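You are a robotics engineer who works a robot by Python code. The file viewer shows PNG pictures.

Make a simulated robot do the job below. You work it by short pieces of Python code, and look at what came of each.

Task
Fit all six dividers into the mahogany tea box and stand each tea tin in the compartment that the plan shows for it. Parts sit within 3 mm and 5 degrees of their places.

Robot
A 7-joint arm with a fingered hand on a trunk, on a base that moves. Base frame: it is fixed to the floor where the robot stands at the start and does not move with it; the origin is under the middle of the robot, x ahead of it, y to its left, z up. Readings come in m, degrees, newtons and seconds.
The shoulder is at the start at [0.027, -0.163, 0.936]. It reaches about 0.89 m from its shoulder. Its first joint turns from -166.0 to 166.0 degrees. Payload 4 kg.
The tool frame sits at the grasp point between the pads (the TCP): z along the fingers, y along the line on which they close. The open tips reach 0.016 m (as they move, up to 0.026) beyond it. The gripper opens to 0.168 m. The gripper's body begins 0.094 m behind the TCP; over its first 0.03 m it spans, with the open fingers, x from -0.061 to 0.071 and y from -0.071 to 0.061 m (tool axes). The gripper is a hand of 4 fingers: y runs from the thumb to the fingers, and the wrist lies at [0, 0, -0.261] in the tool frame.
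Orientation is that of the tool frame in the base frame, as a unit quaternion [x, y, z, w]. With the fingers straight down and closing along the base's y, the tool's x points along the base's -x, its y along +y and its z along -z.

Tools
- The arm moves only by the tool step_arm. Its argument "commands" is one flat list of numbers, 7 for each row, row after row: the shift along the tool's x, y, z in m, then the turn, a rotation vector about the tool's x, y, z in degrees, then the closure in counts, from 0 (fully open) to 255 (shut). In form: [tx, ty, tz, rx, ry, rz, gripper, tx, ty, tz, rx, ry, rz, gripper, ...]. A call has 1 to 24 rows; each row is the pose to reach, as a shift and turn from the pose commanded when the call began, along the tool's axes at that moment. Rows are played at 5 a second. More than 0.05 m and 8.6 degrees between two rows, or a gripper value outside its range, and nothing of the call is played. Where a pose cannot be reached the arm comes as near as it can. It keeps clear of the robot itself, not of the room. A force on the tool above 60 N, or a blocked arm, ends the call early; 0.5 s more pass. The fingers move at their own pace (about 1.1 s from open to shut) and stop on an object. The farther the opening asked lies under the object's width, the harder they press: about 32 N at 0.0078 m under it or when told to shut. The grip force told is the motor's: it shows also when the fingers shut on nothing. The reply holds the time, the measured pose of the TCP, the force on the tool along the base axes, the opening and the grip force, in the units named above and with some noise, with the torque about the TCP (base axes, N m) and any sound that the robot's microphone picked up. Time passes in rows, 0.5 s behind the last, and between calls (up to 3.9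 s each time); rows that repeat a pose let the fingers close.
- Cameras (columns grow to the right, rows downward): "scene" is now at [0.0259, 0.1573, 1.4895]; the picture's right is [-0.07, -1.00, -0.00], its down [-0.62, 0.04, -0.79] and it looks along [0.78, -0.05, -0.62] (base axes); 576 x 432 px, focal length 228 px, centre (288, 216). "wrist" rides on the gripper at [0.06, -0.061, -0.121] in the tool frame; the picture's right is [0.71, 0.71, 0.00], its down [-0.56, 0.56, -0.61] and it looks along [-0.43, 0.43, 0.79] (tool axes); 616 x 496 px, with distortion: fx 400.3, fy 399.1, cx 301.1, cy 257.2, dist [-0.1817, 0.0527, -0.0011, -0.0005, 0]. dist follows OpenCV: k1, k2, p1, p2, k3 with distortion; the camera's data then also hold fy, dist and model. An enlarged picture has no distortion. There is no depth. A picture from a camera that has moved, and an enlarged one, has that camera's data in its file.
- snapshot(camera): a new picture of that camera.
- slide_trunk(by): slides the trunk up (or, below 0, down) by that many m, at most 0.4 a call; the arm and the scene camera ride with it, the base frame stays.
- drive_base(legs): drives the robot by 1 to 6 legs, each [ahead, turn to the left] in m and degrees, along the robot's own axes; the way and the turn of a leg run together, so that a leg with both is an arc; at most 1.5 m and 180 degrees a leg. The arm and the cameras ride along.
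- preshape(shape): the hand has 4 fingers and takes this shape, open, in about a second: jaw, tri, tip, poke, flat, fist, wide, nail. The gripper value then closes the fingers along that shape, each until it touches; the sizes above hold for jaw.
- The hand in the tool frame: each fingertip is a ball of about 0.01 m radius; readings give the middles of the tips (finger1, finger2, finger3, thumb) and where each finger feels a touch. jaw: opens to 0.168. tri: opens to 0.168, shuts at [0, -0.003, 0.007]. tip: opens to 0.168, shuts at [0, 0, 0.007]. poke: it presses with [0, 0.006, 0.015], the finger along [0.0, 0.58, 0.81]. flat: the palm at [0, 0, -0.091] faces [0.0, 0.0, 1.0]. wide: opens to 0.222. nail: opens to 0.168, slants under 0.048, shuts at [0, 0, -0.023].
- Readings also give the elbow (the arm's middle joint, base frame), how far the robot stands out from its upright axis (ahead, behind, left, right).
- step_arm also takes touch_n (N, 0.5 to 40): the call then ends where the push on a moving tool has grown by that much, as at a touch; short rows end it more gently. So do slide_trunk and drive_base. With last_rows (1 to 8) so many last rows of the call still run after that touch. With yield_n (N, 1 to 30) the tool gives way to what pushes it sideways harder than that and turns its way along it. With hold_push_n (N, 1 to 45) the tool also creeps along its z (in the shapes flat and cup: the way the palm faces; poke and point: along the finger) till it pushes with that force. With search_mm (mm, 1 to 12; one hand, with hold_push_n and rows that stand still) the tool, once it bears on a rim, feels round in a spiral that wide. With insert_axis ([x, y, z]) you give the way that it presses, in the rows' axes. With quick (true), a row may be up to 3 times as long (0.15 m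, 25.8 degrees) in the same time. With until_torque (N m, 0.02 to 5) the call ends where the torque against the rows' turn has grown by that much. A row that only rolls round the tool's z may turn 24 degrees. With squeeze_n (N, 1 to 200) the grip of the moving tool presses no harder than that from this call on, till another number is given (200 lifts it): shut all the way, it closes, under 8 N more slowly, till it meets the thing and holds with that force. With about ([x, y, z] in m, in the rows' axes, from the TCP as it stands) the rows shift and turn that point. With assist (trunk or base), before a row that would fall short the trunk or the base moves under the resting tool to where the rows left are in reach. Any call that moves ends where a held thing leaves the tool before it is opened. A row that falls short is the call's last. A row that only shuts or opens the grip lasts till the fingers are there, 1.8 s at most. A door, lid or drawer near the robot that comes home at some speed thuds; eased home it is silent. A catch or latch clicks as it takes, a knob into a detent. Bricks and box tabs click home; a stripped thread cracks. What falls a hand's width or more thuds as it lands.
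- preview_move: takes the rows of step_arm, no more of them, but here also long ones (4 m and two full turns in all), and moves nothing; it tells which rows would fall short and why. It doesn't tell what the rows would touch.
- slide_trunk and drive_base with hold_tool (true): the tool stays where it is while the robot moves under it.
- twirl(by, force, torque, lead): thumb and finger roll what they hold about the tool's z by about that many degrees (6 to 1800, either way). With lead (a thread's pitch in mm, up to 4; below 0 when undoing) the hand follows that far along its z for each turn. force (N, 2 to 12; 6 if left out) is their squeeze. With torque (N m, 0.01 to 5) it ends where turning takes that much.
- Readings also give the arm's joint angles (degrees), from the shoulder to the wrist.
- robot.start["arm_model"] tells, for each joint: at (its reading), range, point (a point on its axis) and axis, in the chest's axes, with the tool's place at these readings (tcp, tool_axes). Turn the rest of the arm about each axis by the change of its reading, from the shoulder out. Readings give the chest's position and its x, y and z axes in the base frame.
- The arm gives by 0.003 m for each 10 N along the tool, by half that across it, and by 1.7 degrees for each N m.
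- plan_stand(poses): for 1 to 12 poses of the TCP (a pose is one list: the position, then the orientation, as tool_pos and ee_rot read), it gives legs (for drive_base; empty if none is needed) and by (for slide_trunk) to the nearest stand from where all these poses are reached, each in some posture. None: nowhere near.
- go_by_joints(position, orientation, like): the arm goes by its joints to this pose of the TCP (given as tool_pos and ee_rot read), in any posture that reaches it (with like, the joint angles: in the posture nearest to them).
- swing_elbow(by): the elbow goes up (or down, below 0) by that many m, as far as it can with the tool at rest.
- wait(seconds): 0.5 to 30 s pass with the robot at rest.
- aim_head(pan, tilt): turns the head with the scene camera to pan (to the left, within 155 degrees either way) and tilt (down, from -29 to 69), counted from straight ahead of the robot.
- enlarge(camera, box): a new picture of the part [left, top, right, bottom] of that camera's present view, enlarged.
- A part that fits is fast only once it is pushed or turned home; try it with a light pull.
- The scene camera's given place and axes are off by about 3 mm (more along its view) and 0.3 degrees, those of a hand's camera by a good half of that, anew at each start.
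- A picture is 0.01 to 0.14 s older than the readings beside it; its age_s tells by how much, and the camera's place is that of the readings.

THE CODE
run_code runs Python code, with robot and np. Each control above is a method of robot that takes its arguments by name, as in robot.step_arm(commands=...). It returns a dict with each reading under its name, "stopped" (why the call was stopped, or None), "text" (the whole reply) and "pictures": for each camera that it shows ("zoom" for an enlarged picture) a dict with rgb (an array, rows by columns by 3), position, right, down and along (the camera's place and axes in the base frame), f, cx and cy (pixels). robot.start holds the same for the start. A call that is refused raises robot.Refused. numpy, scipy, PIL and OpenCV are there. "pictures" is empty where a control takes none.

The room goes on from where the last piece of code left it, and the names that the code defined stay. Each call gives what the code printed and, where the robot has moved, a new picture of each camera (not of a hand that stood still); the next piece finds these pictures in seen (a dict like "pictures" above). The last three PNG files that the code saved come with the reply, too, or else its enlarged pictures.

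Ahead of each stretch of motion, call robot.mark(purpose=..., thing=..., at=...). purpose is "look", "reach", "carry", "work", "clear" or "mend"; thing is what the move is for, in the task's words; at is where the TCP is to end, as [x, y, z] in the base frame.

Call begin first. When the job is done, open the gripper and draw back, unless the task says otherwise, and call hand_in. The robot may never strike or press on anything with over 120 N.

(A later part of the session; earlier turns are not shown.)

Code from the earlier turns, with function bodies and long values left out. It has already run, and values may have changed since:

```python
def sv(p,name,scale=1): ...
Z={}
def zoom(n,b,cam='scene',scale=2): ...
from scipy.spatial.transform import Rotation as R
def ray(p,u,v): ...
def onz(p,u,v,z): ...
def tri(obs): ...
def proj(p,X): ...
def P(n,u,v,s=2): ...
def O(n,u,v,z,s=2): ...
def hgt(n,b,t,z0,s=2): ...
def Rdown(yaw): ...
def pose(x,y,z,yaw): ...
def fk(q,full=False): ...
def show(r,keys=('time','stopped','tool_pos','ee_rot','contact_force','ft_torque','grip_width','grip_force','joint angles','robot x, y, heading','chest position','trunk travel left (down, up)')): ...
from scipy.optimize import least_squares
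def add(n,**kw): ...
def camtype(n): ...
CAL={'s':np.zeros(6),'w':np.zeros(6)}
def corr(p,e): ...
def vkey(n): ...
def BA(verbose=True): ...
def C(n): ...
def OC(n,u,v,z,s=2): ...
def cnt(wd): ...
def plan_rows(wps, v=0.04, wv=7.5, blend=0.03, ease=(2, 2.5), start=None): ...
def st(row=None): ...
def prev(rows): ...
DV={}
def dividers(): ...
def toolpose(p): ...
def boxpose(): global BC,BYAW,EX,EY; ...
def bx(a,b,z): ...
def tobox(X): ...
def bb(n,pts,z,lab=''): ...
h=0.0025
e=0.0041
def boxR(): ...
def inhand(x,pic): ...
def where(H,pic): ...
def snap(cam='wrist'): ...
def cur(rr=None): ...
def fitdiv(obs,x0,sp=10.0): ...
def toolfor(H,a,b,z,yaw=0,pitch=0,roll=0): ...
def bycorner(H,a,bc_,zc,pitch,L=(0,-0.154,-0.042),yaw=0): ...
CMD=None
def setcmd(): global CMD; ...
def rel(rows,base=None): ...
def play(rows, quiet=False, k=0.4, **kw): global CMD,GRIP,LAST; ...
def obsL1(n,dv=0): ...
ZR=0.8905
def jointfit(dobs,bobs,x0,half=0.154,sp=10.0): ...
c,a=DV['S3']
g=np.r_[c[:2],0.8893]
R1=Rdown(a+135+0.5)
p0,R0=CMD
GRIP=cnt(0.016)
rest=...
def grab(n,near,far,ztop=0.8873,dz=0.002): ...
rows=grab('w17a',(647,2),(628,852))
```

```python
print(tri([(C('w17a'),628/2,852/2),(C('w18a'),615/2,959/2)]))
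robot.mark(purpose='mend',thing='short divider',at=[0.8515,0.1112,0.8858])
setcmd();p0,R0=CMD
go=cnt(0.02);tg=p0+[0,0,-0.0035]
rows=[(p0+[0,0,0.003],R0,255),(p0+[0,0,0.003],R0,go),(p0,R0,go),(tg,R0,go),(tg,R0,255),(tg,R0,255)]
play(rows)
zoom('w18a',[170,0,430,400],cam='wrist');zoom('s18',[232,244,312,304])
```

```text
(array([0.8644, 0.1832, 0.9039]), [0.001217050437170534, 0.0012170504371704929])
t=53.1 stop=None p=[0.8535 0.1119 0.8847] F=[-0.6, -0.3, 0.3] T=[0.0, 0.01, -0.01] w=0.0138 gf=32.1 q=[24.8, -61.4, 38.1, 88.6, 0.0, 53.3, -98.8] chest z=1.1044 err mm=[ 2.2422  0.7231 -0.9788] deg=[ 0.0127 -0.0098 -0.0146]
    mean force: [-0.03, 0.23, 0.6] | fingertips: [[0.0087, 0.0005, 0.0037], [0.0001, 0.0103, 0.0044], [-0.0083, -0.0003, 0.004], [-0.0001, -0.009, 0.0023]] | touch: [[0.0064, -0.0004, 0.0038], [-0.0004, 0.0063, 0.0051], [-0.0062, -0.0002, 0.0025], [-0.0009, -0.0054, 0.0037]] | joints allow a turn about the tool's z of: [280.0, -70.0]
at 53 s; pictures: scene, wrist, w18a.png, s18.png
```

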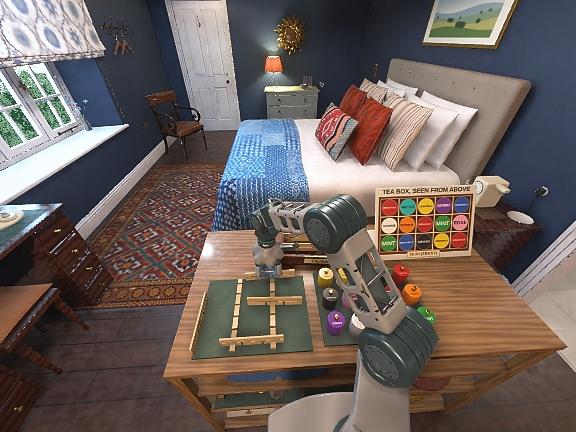

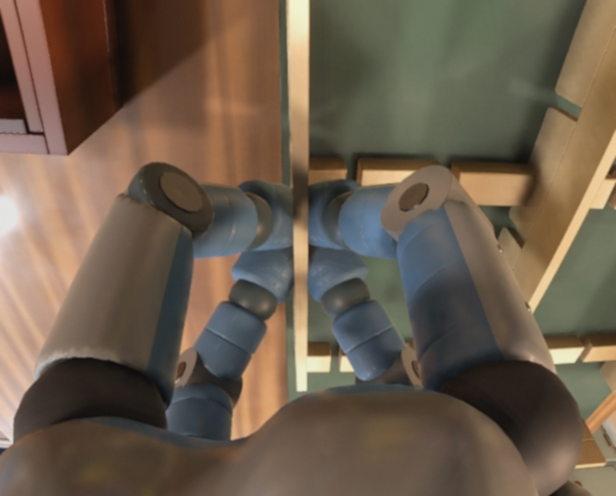

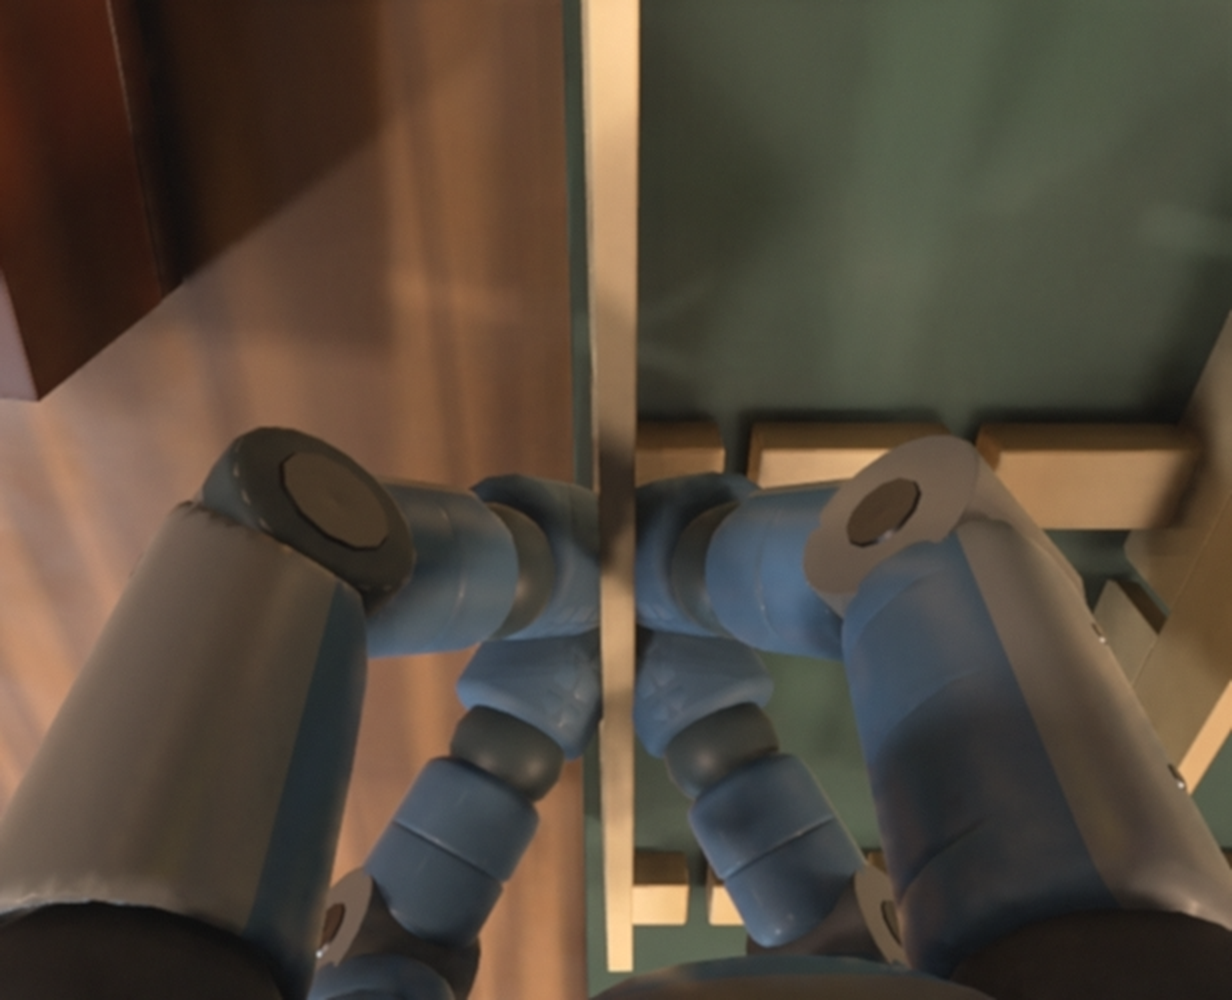

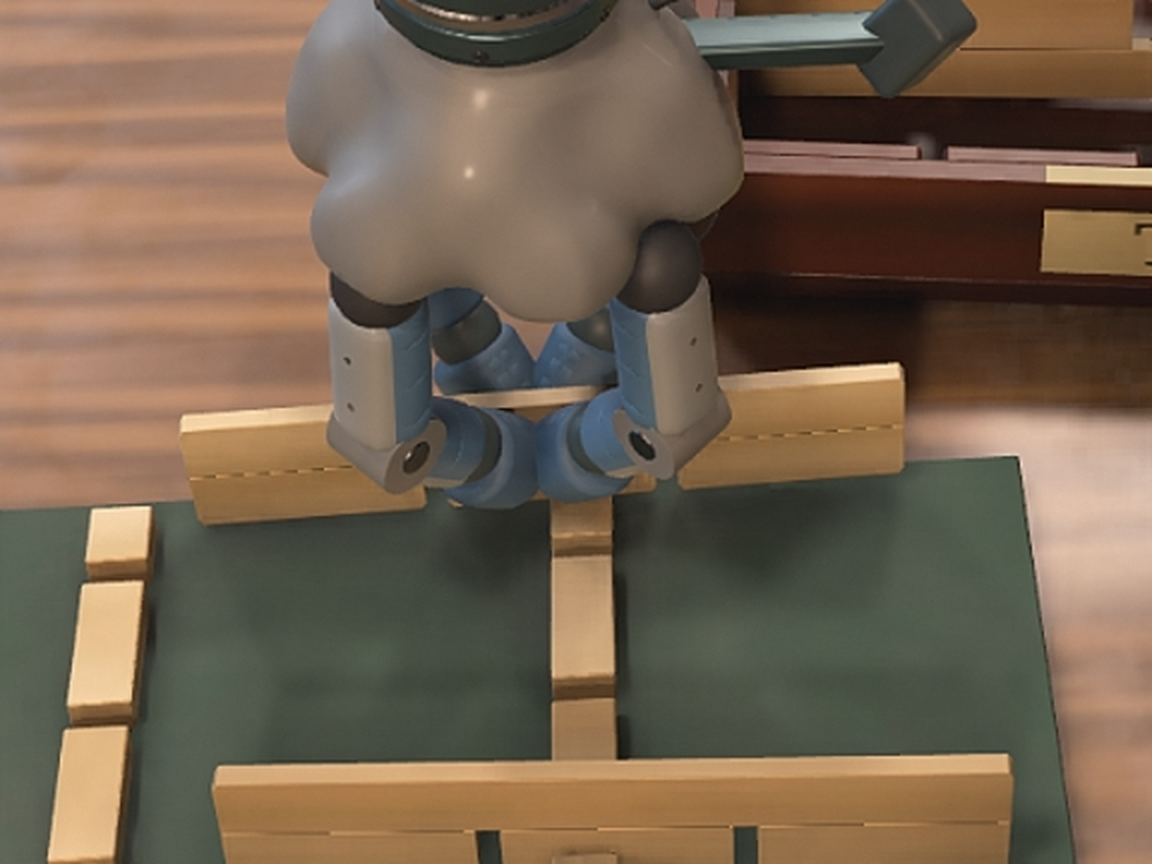

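```python
robot.mark(purpose='carry',thing='short divider',at=list(bx(0,0.0915,0.886)))
p0,R0=CMD
rows=plan_rows([(p0+[0,0,0.015],R0,255,0.012),(p0+[0,0,0.06],R0,255,0.03)],blend=0.01,start=CMD)
play(rows)
zoom('w19a',[170,0,430,400],cam='wrist');zoom('s19',[232,230,312,290])
```

```text
t=54.3 stop=None p=[0.8534 0.1102 0.9465] F=[0.3, -0.6, -0.1] T=[0.01, -0.02, 0.0] w=0.0138 gf=32.4 q=[23.5, -59.9, 31.4, 86.5, -0.1, 62.0, -99.0] chest z=1.1044 err mm=[ 1.3231 -1.3259  1.1691] deg=[ 0.0826 -0.1839 -0.0782]
    fingertips: [[0.0087, 0.0005, 0.0037], [-0.0005, 0.0083, 0.0036], [-0.0083, -0.0003, 0.004], [-0.0001, -0.009, 0.0023]] | touch: [[0.0063, 0.0005, 0.0031], [0.0003, 0.0061, 0.0046], [-0.0062, -0.0006, 0.0043], [-0.0007, -0.0061, 0.004]] | joints allow a turn about the tool's z of: [280.0, -70.0]
at 54 s; pictures: scene, wrist, w19a.png, s19.png
```

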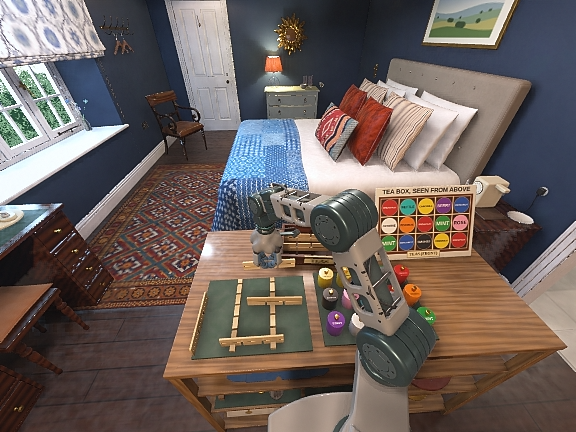

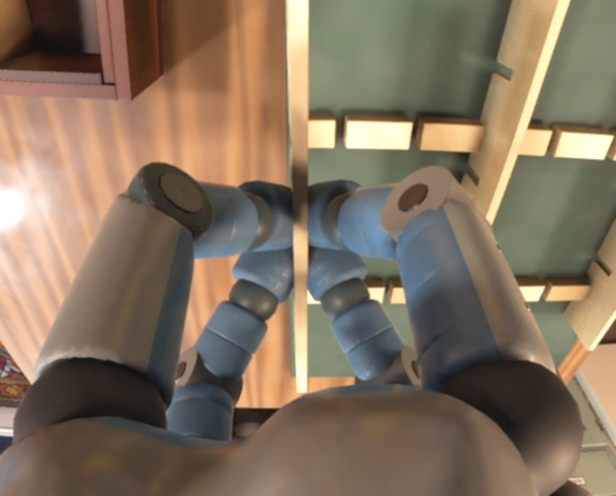

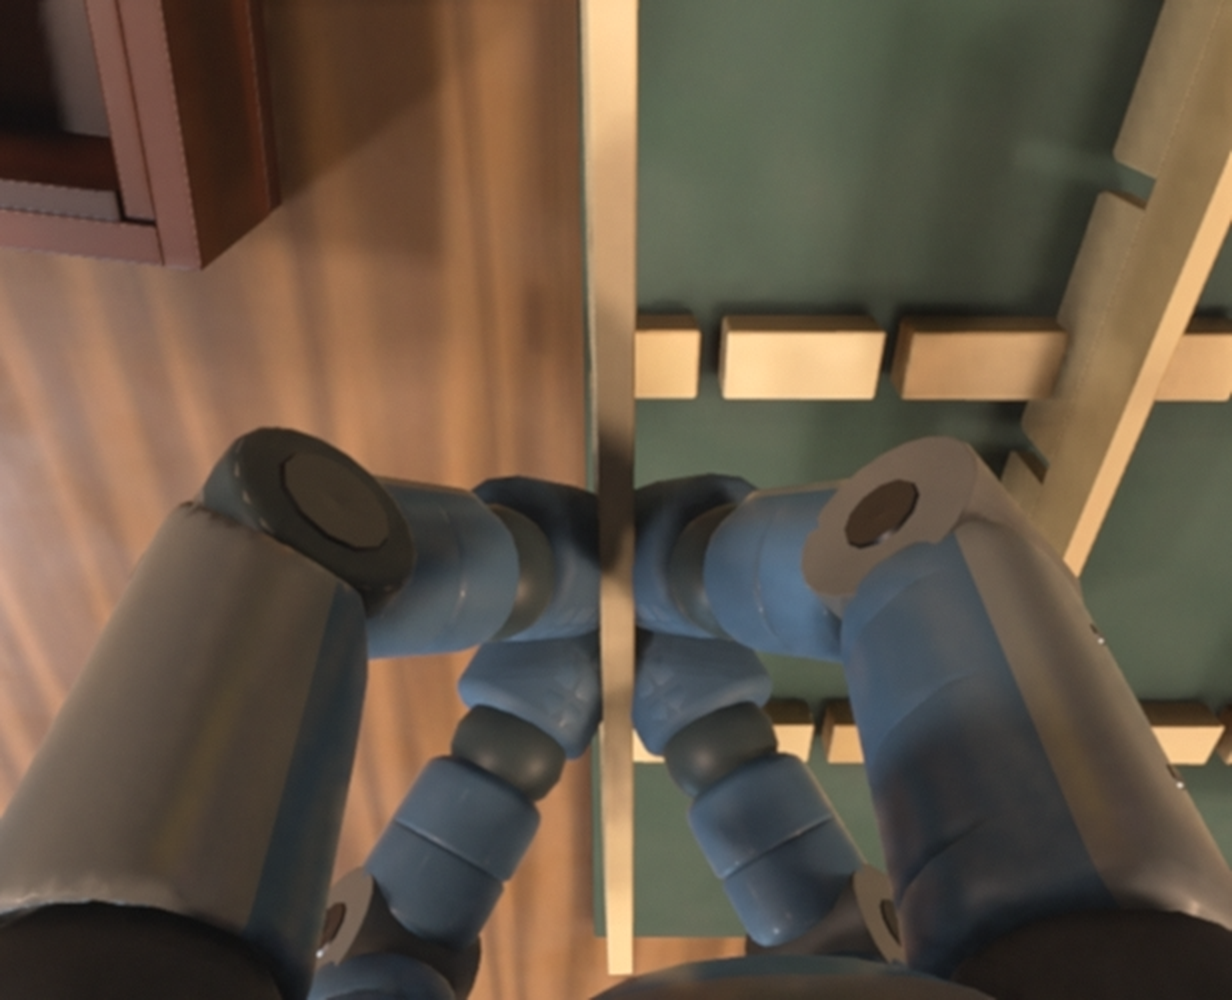

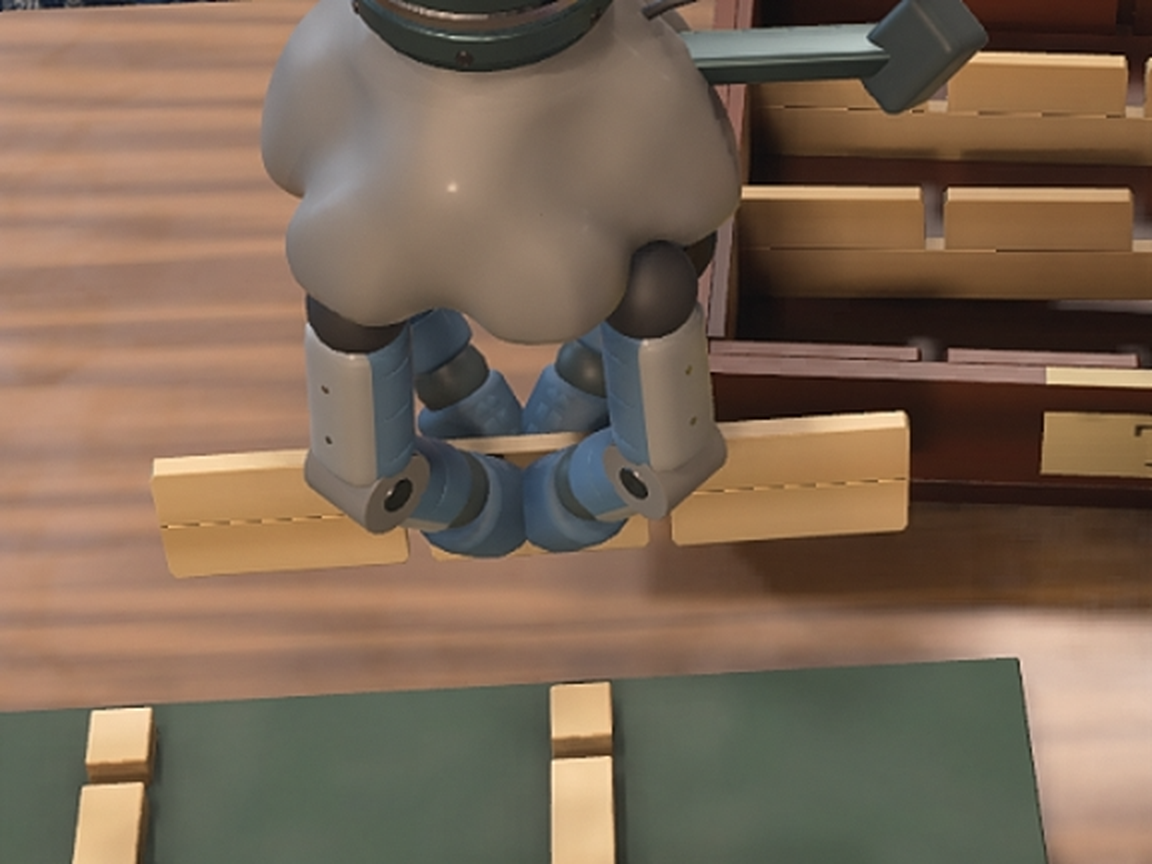

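```python
def RD(x): return R.from_euler('ZXY',x[3:6],degrees=True)
def world(x,L):
    Rm=RD(x).apply(np.array(L,float));return bx(x[0]+Rm[0],x[1]+Rm[1],x[2]+Rm[2])
def jointfit(dobs,bobs,x0,half=0.093,sp=10.0,Hprior=None,camsd=0.001,verbose=True):
    def res(y):
        x=y[:6];ec={'w':y[6:12],'s':y[12:18]};o=[];cams={}
        def cam(n):
            if n not in cams: cams[n]=corr(Z[n],CAL[camtype(n)]+ec[camtype(n)])
            return cams[n]
        for n,L,u,v in dobs:
            pc=cam(n);sg=(0.00018 if camtype(n)=='w' else 0.0004)
            if L[1] is None:
                A=world(x,(L[0],-0.05,L[2]));B=world(x,(L[0],0.05,L[2]));o_,d_=ray(pc,u/2,v/2);nn=np.cross(d_,B-A);o.append((A-o_)@nn/np.linalg.norm(nn)/sg)
            else:
                X=world(x,L);d=(X-pc['position'])@pc['along'];o+=list((proj(pc,X)[0]-[u/2,v/2])*d/pc['f']/sg)
        for n,u,v,z,a_,b_ in bobs:
            X=tobox(onz(cam(n),u/2,v/2,z));s=0.00025 if camtype(n)=='w' else 0.0005
            if a_ is not None: o.append((X[0]-a_/1000)/s)
            if b_ is not None: o.append((X[1]-b_/1000)/s)
        if Hprior is not None:
            Hh,n=Hprior;pt,Rt=toolpose(corr(Z[n],ec['w']))
            o+=list((Rt.inv().apply(bx(*x[:3])-pt)-Hh[0])/0.0005)+list((Rt.inv()*boxR()*RD(x)*Hh[1].inv()).as_rotvec(degrees=True)/0.4)
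        o+=[x[4]/sp,x[5]/1.0]+list(ec['w']/np.array([camsd]*3+[camsd*2]*3))+list(ec['s']/np.array([camsd]*3+[camsd]*3))
        return np.array(o)
    s=least_squares(res,np.r_[x0,np.zeros(12)],x_scale=[.001,.001,.001,.1,.1,.1]+[.001]*12,loss='soft_l1',f_scale=2)
    x=s.x[:6];sd=np.sqrt(np.diag(np.linalg.inv(s.jac.T@s.jac)))[:6]
    print('a,b,z mm',x[:3]*1000,'yaw,pitch,roll',x[3:],'sd',sd*[1e3,1e3,1e3,1,1,1])
    if verbose: print(' res',np.round(res(s.x),1))
    for L in [(0,half,-0.042),(0,-half,-0.042)]: print('  corner',L,tobox(world(x,L))*1000)
    global ECW
    ECW=s.x[6:12]
    return x
def inhand(x,pic,ec=None):
    pt,Rt=toolpose(pic if ec is None else corr(pic,ec));Rd=boxR()*RD(x)
    return Rt.inv().apply(bx(*x[:3])-pt),Rt.inv()*Rd
def toolfor(H,a,b,z,yaw=0,pitch=0,roll=0):
    Rd=boxR()*RD([0,0,0,yaw,pitch,roll]);Rt=Rd*H[1].inv();return bx(a,b,z)-Rt.apply(H[0]),Rt
def where(H,pic):
    pt,Rt=toolpose(pic);X=tobox(pt+Rt.apply(H[0]));an=(boxR().inv()*Rt*H[1]).as_euler('ZXY',degrees=True);print('part a,b,z',X*1000,'yaw,pitch,roll',an);return np.r_[X,an]
n='w19a';s='s19'
dobs=[(n,(h,0.0925,0),608,974),(n,(-h,0.0925,0),632,974),(n,(h,None,0),582,2),(n,(-h,None,0),637,2),(n,(h,None,0),596,450),(n,(-h,None,0),634,450),
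(s,(0,0.0925,0),154,466),(s,(0,-0.0925,0),905,418),(s,(-h,0.092,-0.042),176,577),(s,(-h,-0.092,-0.042),905,531),(s,(-h,0.093,-0.021),162,526),(s,(-h,-0.093,-0.021),909,479),(s,(-h,0.0305+e,-0.042),404,562),(s,(-h,-0.0305-e,-0.042),677,545)]
x0=tobox(cur()[0]);x19=jointfit(dobs,[],[x0[0],x0[1],x0[2]+0.003,6,0,0],camsd=0.0006)
H=inhand(x19,Z[n],ECW);print(H[0],H[1].as_euler('xyz',degrees=True))
pt,Rt=toolfor(H,0,0.0915,ZR+0.042+0.007,-90)
rows=plan_rows([(pt+[0,0,0.016],Rt,255),(pt,Rt,255,0.012)],v=0.04,wv=8.3,blend=0.02,start=CMD)
rows+=[rows[-1]]
prev(rows)
```

```text
a,b,z mm [-181.1321  189.6967  952.933 ] yaw,pitch,roll [ 7.0423 -0.2223 -1.7979] sd [0.5739 0.7856 0.7644 0.0954 0.1892 0.5833]
 res [ 0.7  0.5 -0.6 -0.4 -2.2  1.3 -0.2  0.6  0.1 -1.2  0.3 -0.6  0.8  0.5 -2.   0.   0.3  0.  -1.2 -0.2  0.8  0.7  0.5  0.3 -0.  -1.8  0.7  0.3  0.1 -0.2  0.1
  0.1  0.2 -0.3  0.6  0.3  0.2 -0.1]
  corner (0, 0.093, -0.042) [-191.2062  281.9943  910.5931]
  corner (0, -0.093, -0.042) [-168.4024   97.3989  911.3148]
[ 0.0008  0.0003 -0.0064] [ 179.573     1.7192 -135.5183]
15 rows: every row is in reach
fingertips at the last pose, as now bent (base frame): [[0.994, -0.029, 0.928], [1.007, -0.033, 0.928], [1.003, -0.045, 0.929], [0.991, -0.041, 0.93]]
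at 54 s; pictures: scene, wrist
```

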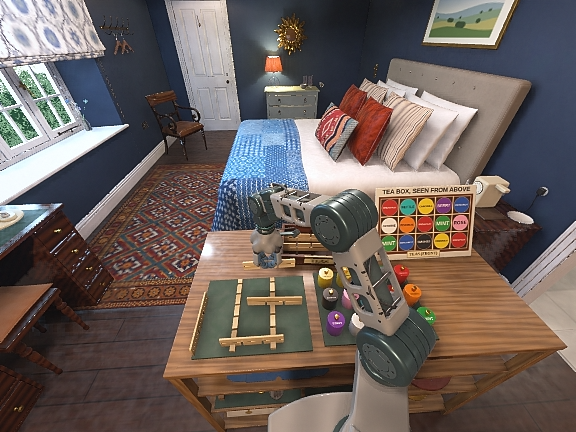

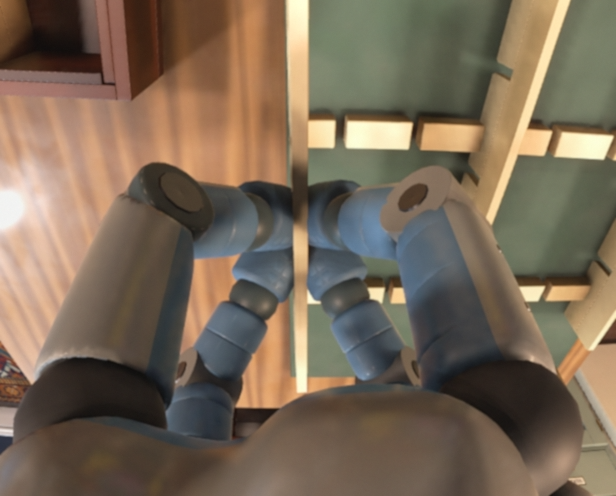

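```python
play(rows);where(H,snap())
zoom('w20a',[100,0,500,400],cam='wrist');zoom('s20',[272,208,326,268]);zoom('w20b',[200,250,400,410],cam='wrist')
```

```text
t=57.5 stop=None p=[ 0.9974 -0.0366  0.9317] F=[1.0, -1.6, 0.3] T=[-0.02, 0.0, -0.02] w=0.0136 gf=31.9 q=[10.9, -21.2, 53.7, 51.4, -4.7, 74.2, -23.5] chest z=1.1063 err mm=[-0.9279 -0.7248 -1.3957] deg=[-0.2753  0.1133  0.0472]
    fingertips: [[0.0087, 0.0005, 0.0037], [-0.0005, 0.0083, 0.0036], [-0.0083, -0.0003, 0.004], [-0.0001, -0.009, 0.0023]] | touch: [[0.006, -0.0002, 0.0038], [0.0001, 0.0057, 0.0041], [-0.0069, -0.0002, 0.0044], [-0.0002, -0.0067, 0.0034]] | joints allow a turn about the tool's z of: [200.0, -190.0]
part a,b,z [ -0.6822  90.5751 938.1012] yaw,pitch,roll [-89.9529  -0.031   -0.296 ]
at 58 s; pictures: scene, wrist, w20a.png, s20.png, w20b.png
```

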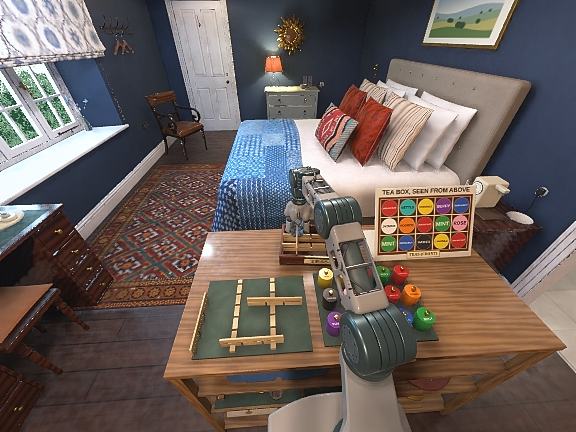

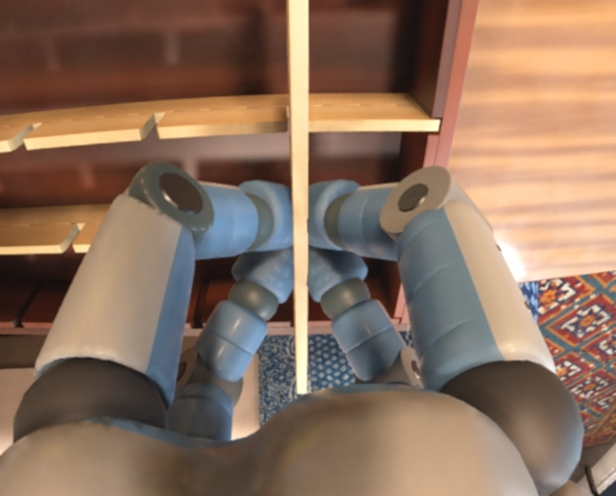

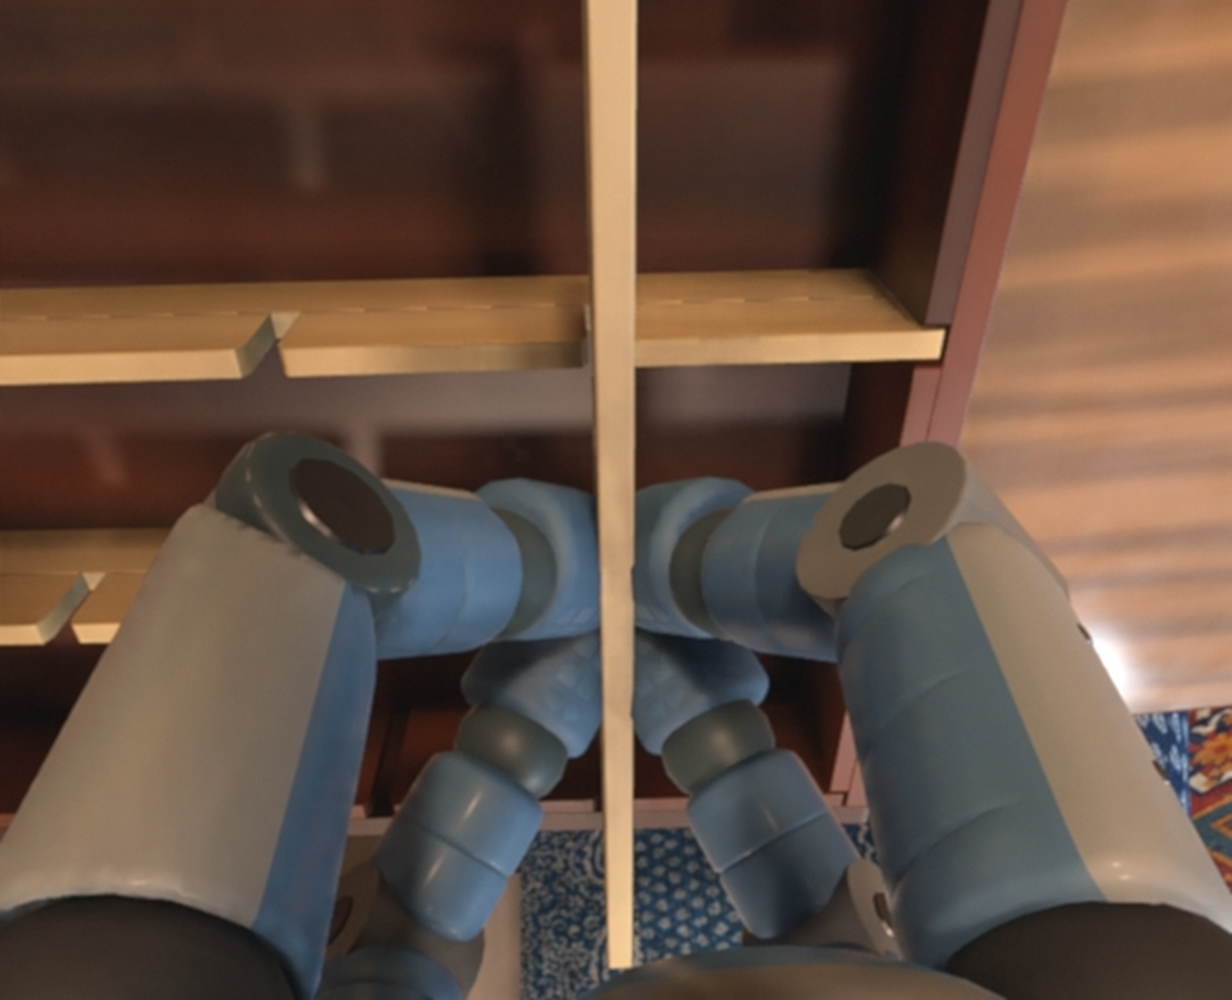

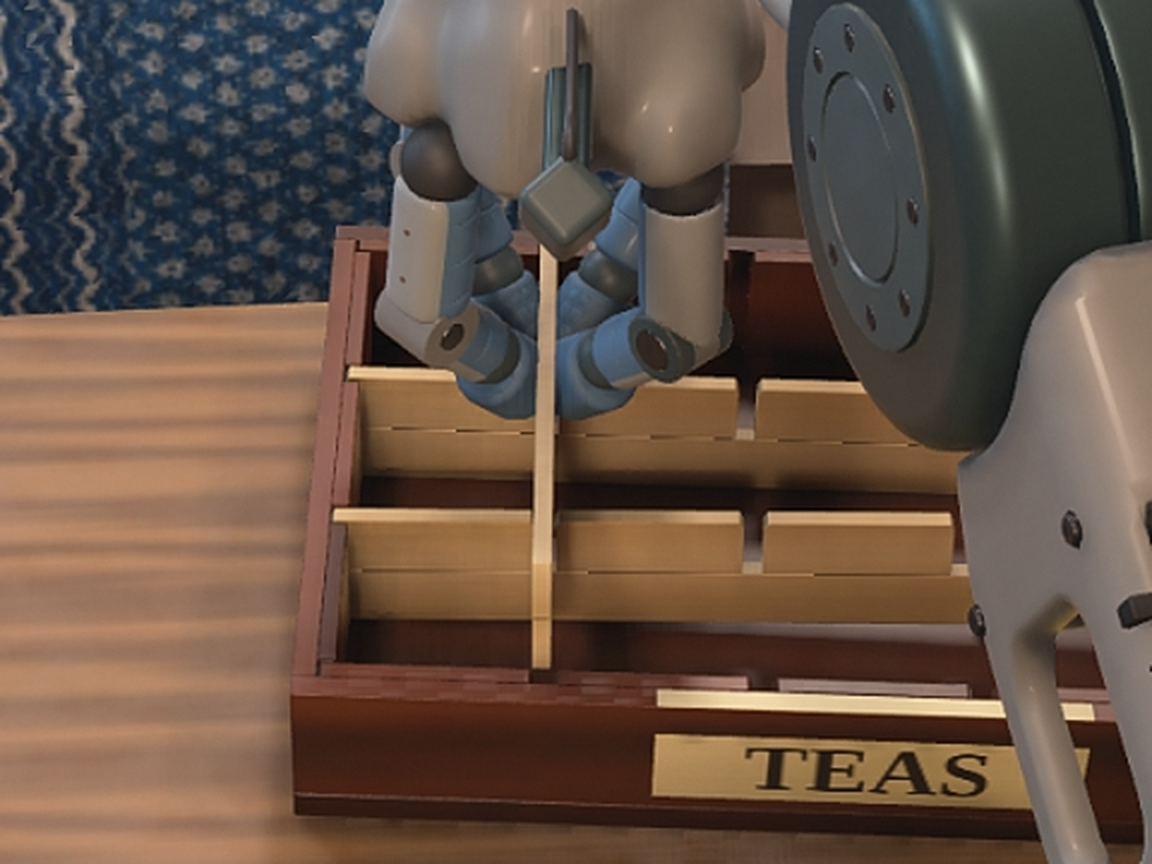

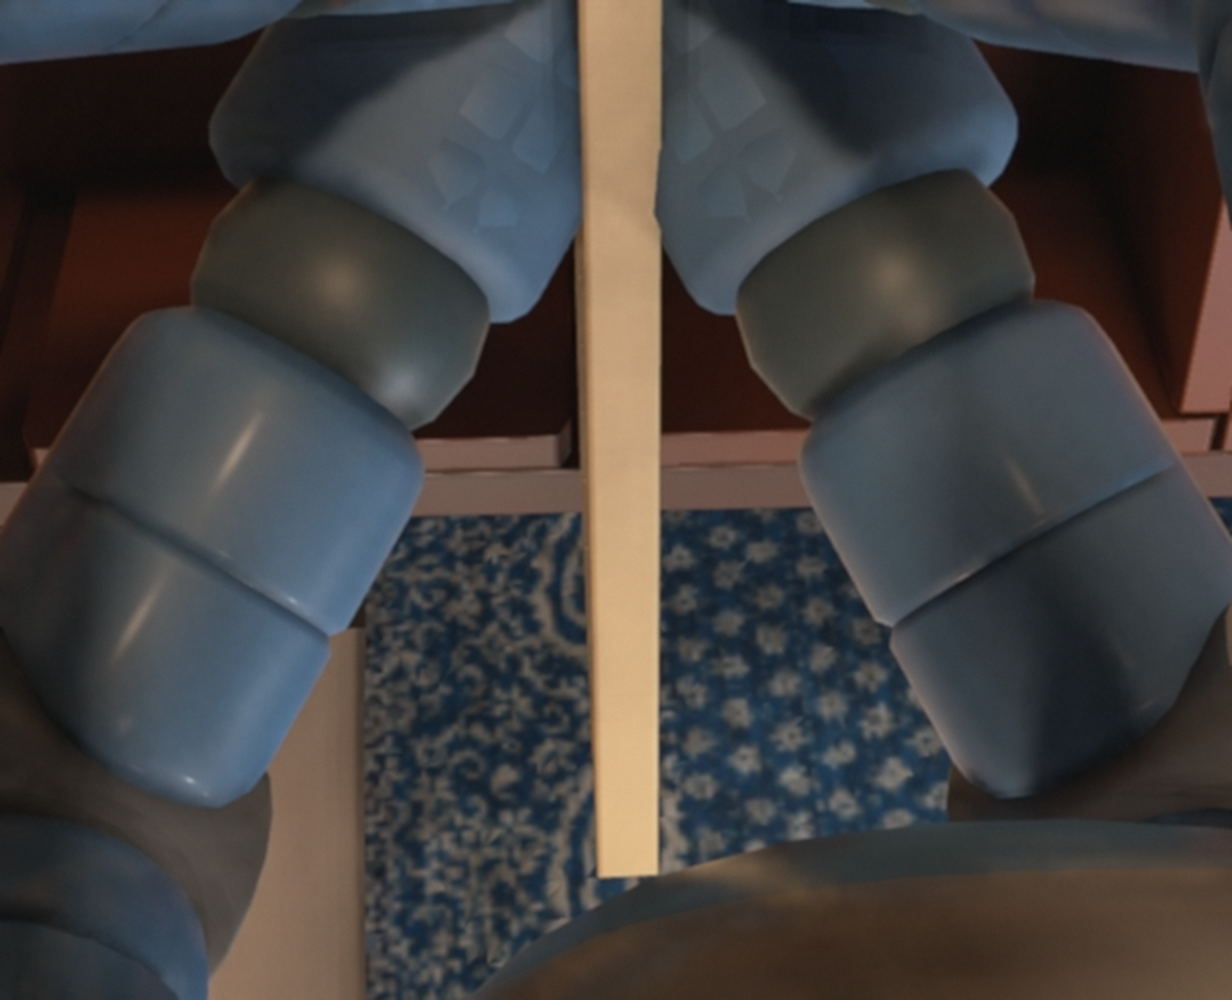

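```python
n='w20a';m='w20b';s='s20'
dobs=[(m,(h,0.0925,0),598,876),(m,(-h,0.0925,0),658,876),(n,(h,None,0),587,2),(n,(-h,None,0),637,2),(n,(h,None,0),596,450),(n,(-h,None,0),634,450),(m,(h,None,0),586,400),(m,(-h,None,0),661,400),(m,(h,None,-0.042),577,350),
(s,(0,-0.0925,0),541.5,565),(s,(0,-0.093,-0.021),541.5,618),(s,(0,-0.092,-0.042),542,668),(s,(0,None,0),548.5,255)]
bobs=[(n,236,349,ZR,-33,27.2),(n,243,377,ZR,-28,27.2),(n,281,348,ZR,-33,35.1),(n,288,377,ZR,-28,35.1),(n,584,342,ZR,-33,88),(n,586,367,ZR,-28,88),(n,1021,0,ZR,None,155),(n,1069,0,ZR,None,162),(n,961,441,ZR,None,162),(n,36,627,ZR,28,26.7),(n,80,643,ZR,33,34.7),
(m,556,467,ZR,94,87.45),(m,400,517,ZR,101,None),(m,810,509,ZR,101,None),(m,790,464,ZR,94,None),(n,847,807,ZR,94,155),
(s,336,226,ZR,101,162),(s,290,695,ZR,-101,162),(s,316,675,ZR,-94,155),(s,527,682,ZR,-94,95.55),(s,557,683,ZR,-94,87.45),(s,747,690,ZR,-94,34.55),(s,779,691,ZR,-94,26.45),(s,657,689,ZR,-94.5,60),(s,657,706,ZR,-100.5,60),(s,740,518,ZR,-30.5,35.1),(s,766,519,ZR,-30.5,27.2),(s,736,385,ZR,30.5,34.7),(s,760,386,ZR,30.5,26.7)]
x20=jointfit(dobs,bobs,[0,0.0915,0.938,-90,0,0])
H2=inhand(x20,Z[n],ECW);print(H2[0],H2[1].as_euler('xyz',degrees=True),'before',H[0])
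```

```text
a,b,z mm [ -4.0657  93.1405 940.2416] yaw,pitch,roll [-89.9672  -0.1355  -0.9062] sd [2.6844 0.1674 2.3442 0.0877 0.4271 0.2855]
 res [   0.1    0.7   -0.1   -0.6    0.4    0.5   -0.5    0.    -0.4    0.4    0.2   -0.1   -1.3   -0.3    0.6   -0.9    0.7   -0.1    1.8   -0.5    2.3   -1.
    1.7   -0.3    3.    -0.3    1.3    4.1   -0.3    5.    -1.4   -0.8    0.6   -1.9 -236.4   -3.1 -237.5   -2.7    0.6   -2.8   -0.    -0.3    0.4    4.
   -0.2    0.7   -1.2   -0.6    0.2    0.1    0.2    1.1    0.2    0.6   -0.3    0.9   -0.3   -0.6   -0.8   -0.1   -1.3    0.1    6.8   -0.4    6.6    0.2
   -0.3   -0.7   -0.6    0.6   -0.    -0.9    1.8   -3.2   -0.    -5.1    2.5    2.1   -0.1   -0.2    0.3   -0.     0.2    0.5]
  corner (0, 0.093, -0.042) [ 88.8351  92.5294 898.0271]
  corner (0, -0.093, -0.042) [-97.1643  92.423  898.4668]
[ 0.0023 -0.001  -0.0096] [ 178.8766    2.697  -135.5495] before [ 0.0008  0.0003 -0.0064]
at 58 s; pictures: none, as the robot has not moved
```

```python
bobs=[o for o in bobs if not(o[0]==n and o[1] in(36,80))]+[(n,36,627,ZR,28,-34.4),(n,80,643,ZR,33,-26.3)]
bb(n,[(236,349),(281,348),(584,342),(944,330),(36,627),(80,643),(1021,0),(1069,0),(847,807)],ZR);bb(m,[(556,467),(400,517),(790,464)],ZR)
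bb(s,[(336,226),(290,695),(527,682),(557,683),(747,690),(779,691),(657,689),(740,518),(766,519),(736,385),(760,386)],ZR)
x20=jointfit(dobs,bobs,[0,0.0915,0.938,-90,0,0],Hprior=(H,n))
H2=inhand(x20,Z[n],ECW);print(H2[0],H2[1].as_euler('xyz',degrees=True),'before',H[0])
```

```text
w20a (-31.0,23.5) (-31.1,31.6) (-31.3,86.1) (-32.5,151.4) (29.5,-36.4) (34.2,-28.5) (-81.0,152.3) (-80.9,159.5) (94.5,153.0)
 w20b (94.3,84.8) (101.3,68.5) (94.7,108.6)
 s20 (100.6,162.4) (-101.9,161.7) (-94.2,96.1) (-94.2,87.7) (-94.4,35.0) (-94.4,26.1) (-95.1,60.0) (-27.3,34.9) (-27.4,27.3) (30.1,34.4) (30.0,27.0)
a,b,z mm [ -2.1605  93.1697 938.6755] yaw,pitch,roll [-90.0943   0.358   -1.056 ] sd [0.455  0.1569 0.4214 0.0782 0.1455 0.2538]
 res [ 0.1  0.6 -0.5 -0.7  0.2  1.1 -0.8  0.6 -0.5  0.8 -0.7 -0.6 -0.6 -0.7  0.8 -1.1  0.4  0.1  1.1 -3.8  1.7 -4.3  0.9 -3.2  2.3 -3.3  0.5  3.  -1.1  3.9 -0.7
  0.   0.5 -1.7 -1.4 -1.4  0.4  0.2 -0.   2.6 -0.3  0.7 -1.3 -0.5  0.1  0.1  0.1  1.2  0.1  0.7 -0.4  1.  -0.3 -0.5 -0.9  0.  -1.3  0.2  6.7 -0.3  6.6  0.2
 -0.4 -0.6 -0.6  0.7 -0.3  1.4 -1.5  0.4 -0.4  0.6 -1.2  1.4 -1.3  0.   0.  -1.1  2.7 -2.6 -1.1 -3.7 -0.6  0.9 -0.2 -0.2  0.2 -0.   0.2  0.6]
  corner (0, 0.093, -0.042) [ 91.0986  92.2422 897.2645]
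  corner (0, -0.093, -0.042) [-94.8975  92.5482 896.1024]
[ 0.0006  0.0006 -0.007 ] [ 179.5373    2.4922 -135.5169] before [ 0.0008  0.0003 -0.0064]
at 58 s; pictures: none, as the robot has not moved
```

```python
zoom('w20c',[0,60,300,300],cam='wrist');zoom('s20b',[272,214,368,286])
Z['s17x']=Z['s17']
bb('s17',[(147,425),(312,426),(332,426),(486,427),(506,428),(552,428)],ZR,'L1 in s17')
bb('s20',[(335,514),(530,516),(560,517),(740,518),(766,519),(950,520)],ZR,'L1 in s20')
```

```text
L1 in s17 s17 (-31.6,153.8) (-29.5,95.7) (-29.2,88.6) (-27.3,34.5) (-27.5,27.4) (-26.8,11.3)
L1 in s20 s20 (-31.0,153.9) (-29.3,96.6) (-29.3,87.8) (-27.3,34.9) (-27.4,27.3) (-25.4,-26.6)
at 58 s; pictures: w20c.png, s20b.png
```

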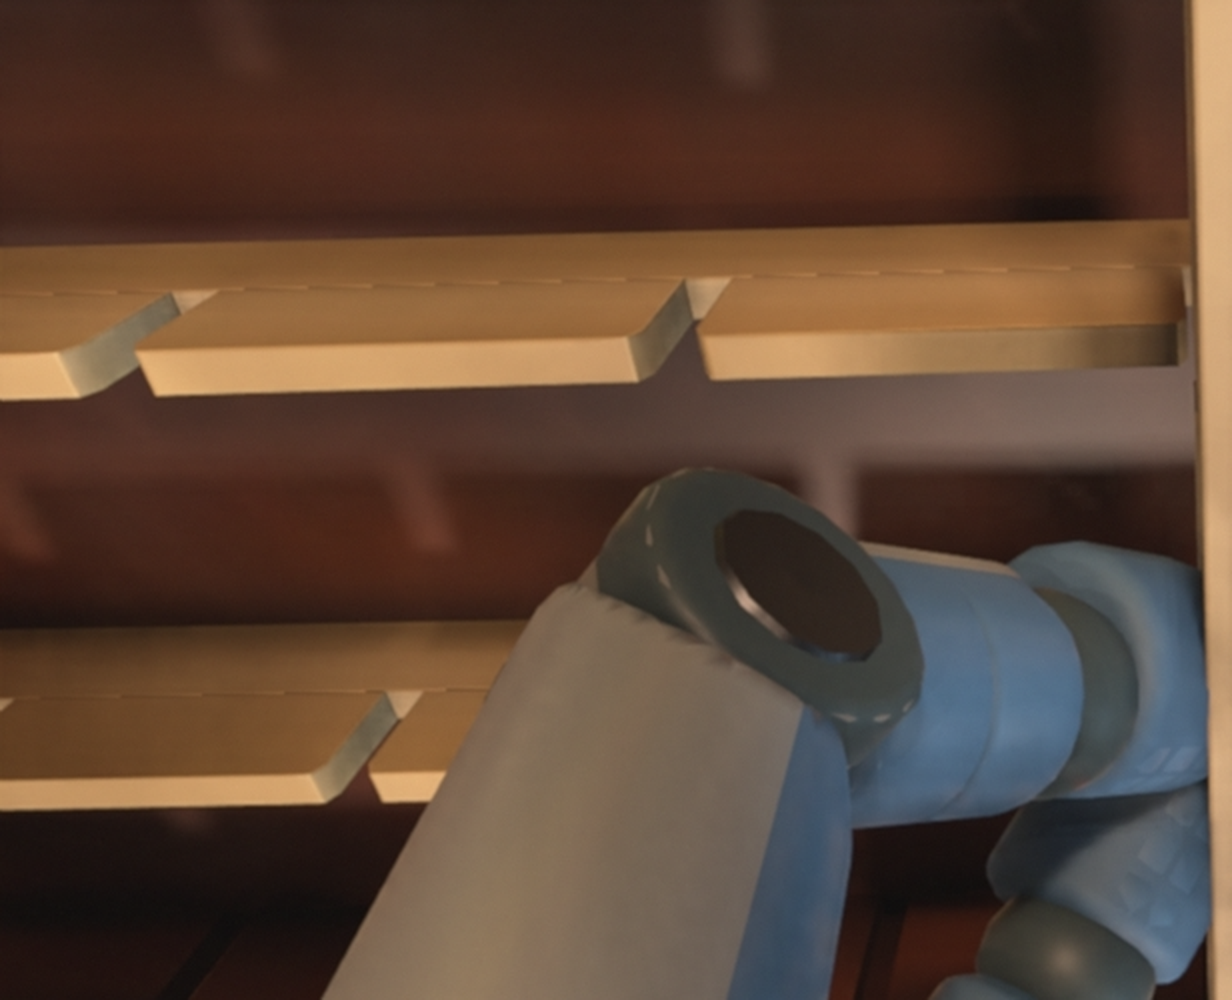

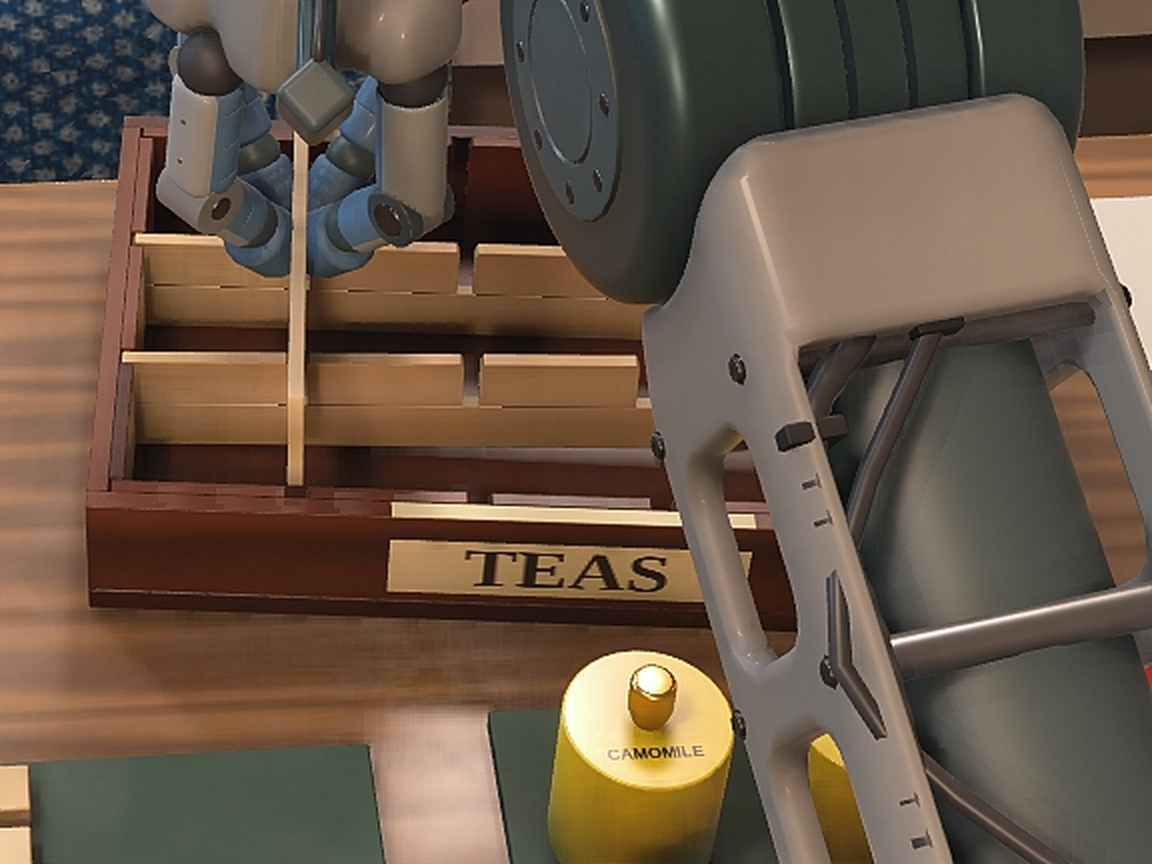

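```python
bobs=[o for o in bobs if not(o[4] in(-33,-28,-30.5))]
x20=jointfit(dobs,bobs,[0,0.0915,0.938,-90,0,0],Hprior=(H,n))
H=inhand(x20,Z[n],ECW);print(H[0],H[1].as_euler('xyz',degrees=True))
robot.mark(purpose='mend',thing='front long divider',at=list(bx(-0.026,-0.115,0.926)))
pa,Ra=toolfor(H,-0.003,0.07,0.955,-90);pb,Rb=toolfor(H,-0.026,-0.105,0.957,-90);pc,Rc=toolfor(H,-0.026,-0.115,0.947,-90)
rows=plan_rows([(pa,Ra,255,0.02),(pb,Rb,255,0.035),(pc,Rc,255,0.012)],blend=0.015,start=CMD)
if 'every row' in prev(rows):
    play(rows);where(H,snap())
    rows=[(*toolfor(H,-0.026,-0.115,z,-90),255) for z in np.linspace(0.947,0.930,6)[1:]]
    play(rows,touch_n=8);where(H,snap())
    zoom('s21',[274,208,370,280]);zoom('w21a',[100,0,500,400],cam='wrist')
```

```text
a,b,z mm [ -1.7708  92.8349 938.6196] yaw,pitch,roll [-90.0588   0.3449  -0.9267] sd [0.457  0.1606 0.4124 0.0784 0.1415 0.2528]
 res [-0.   0.6 -0.5 -0.6 -0.2  1.  -1.   0.5 -0.5  0.8 -0.9  0.1 -0.8 -0.2  0.5 -0.7  0.1  0.6 -0.7  0.2  0.1 -1.5 -2.1 -1.5  0.3  0.4  0.3  1.5  0.2  0.6 -0.9
 -0.7  0.5 -0.1  0.5  0.9  0.5  0.4  0.1  0.7  0.1 -0.8 -0.4 -0.3 -0.9 -0.1  0.2 -0.8 -0.1  0.4  1.7  0.5  0.4 -0.4  0.1  0.1 -0.4  0.7 -1.9  0.1  0.  -0.9
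  2.1 -0.8 -0.9 -0.3  0.3  1.  -0.  -0.3  0.2  0.1  0.2  0.2]
  corner (0, 0.093, -0.042) [ 91.4796  92.0599 897.1857]
  corner (0, -0.093, -0.042) [-94.517   92.2508 896.066 ]
[ 0.0009  0.0004 -0.0066] [ 179.9129    2.4465 -135.4824]
9 rows: every row is in reach
fingertips at the last pose, as now bent (base frame): [[0.911, -0.219, 0.937], [0.923, -0.223, 0.937], [0.919, -0.235, 0.937], [0.907, -0.232, 0.938]]
t=59.9 stop=None p=[ 0.9155 -0.2266  0.9404] F=[-0.3, -0.1, 0.2] T=[0.0, 0.03, 0.02] w=0.0138 gf=31.3 q=[29.2, -21.3, 42.9, 68.9, -6.4, 68.3, -40.2] chest z=1.1063 err mm=[ 0.5513  0.0412 -0.0138] deg=[-0.1217  0.1769 -0.0112]
    fingertips: [[0.0087, 0.0005, 0.0037], [-0.0005, 0.0083, 0.0036], [-0.0083, -0.0003, 0.004], [0.0001, -0.0089, 0.0029]] | touch: [[0.0061, 0.0005, 0.0042], [0.0009, 0.0063, 0.0046], [-0.006, -0.0002, 0.0046], [0.0004, -0.0067, 0.0037]] | joints allow a turn about the tool's z of: [220.0, -200.0]
part a,b,z [ -25.4672 -114.7853  946.9851] yaw,pitch,roll [-90.0114  -0.1353  -0.1668]
t=61.4 stop=None p=[ 0.9148 -0.2268  0.9252] F=[-0.4, -0.6, 4.0] T=[0.03, 0.02, -0.01] w=0.0138 gf=32.3 q=[31.3, -24.3, 44.5, 69.2, -5.8, 66.3, -40.0] chest z=1.106 err mm=[-0.1455 -0.2456  1.8383] deg=[-0.0635  0.1269 -0.0179]
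    fingertips: [[0.0087, 0.0005, 0.0037], [-0.0005, 0.0083, 0.0036], [-0.0083, -0.0003, 0.004], [0.0001, -0.0089, 0.0029]] | touch: [[0.0051, 0.0003, 0.0034], [0.0006, 0.006, 0.0041], [-0.0048, -0.0001, 0.0032], [0.0002, -0.006, 0.0027]] | joints allow a turn about the tool's z of: [220.0, -200.0]
part a,b,z [ -26.058  -115.2655  931.8378] yaw,pitch,roll [-90.018   -0.1038  -0.0968]
at 61 s; pictures: scene, wrist, s21.png, w21a.png
```

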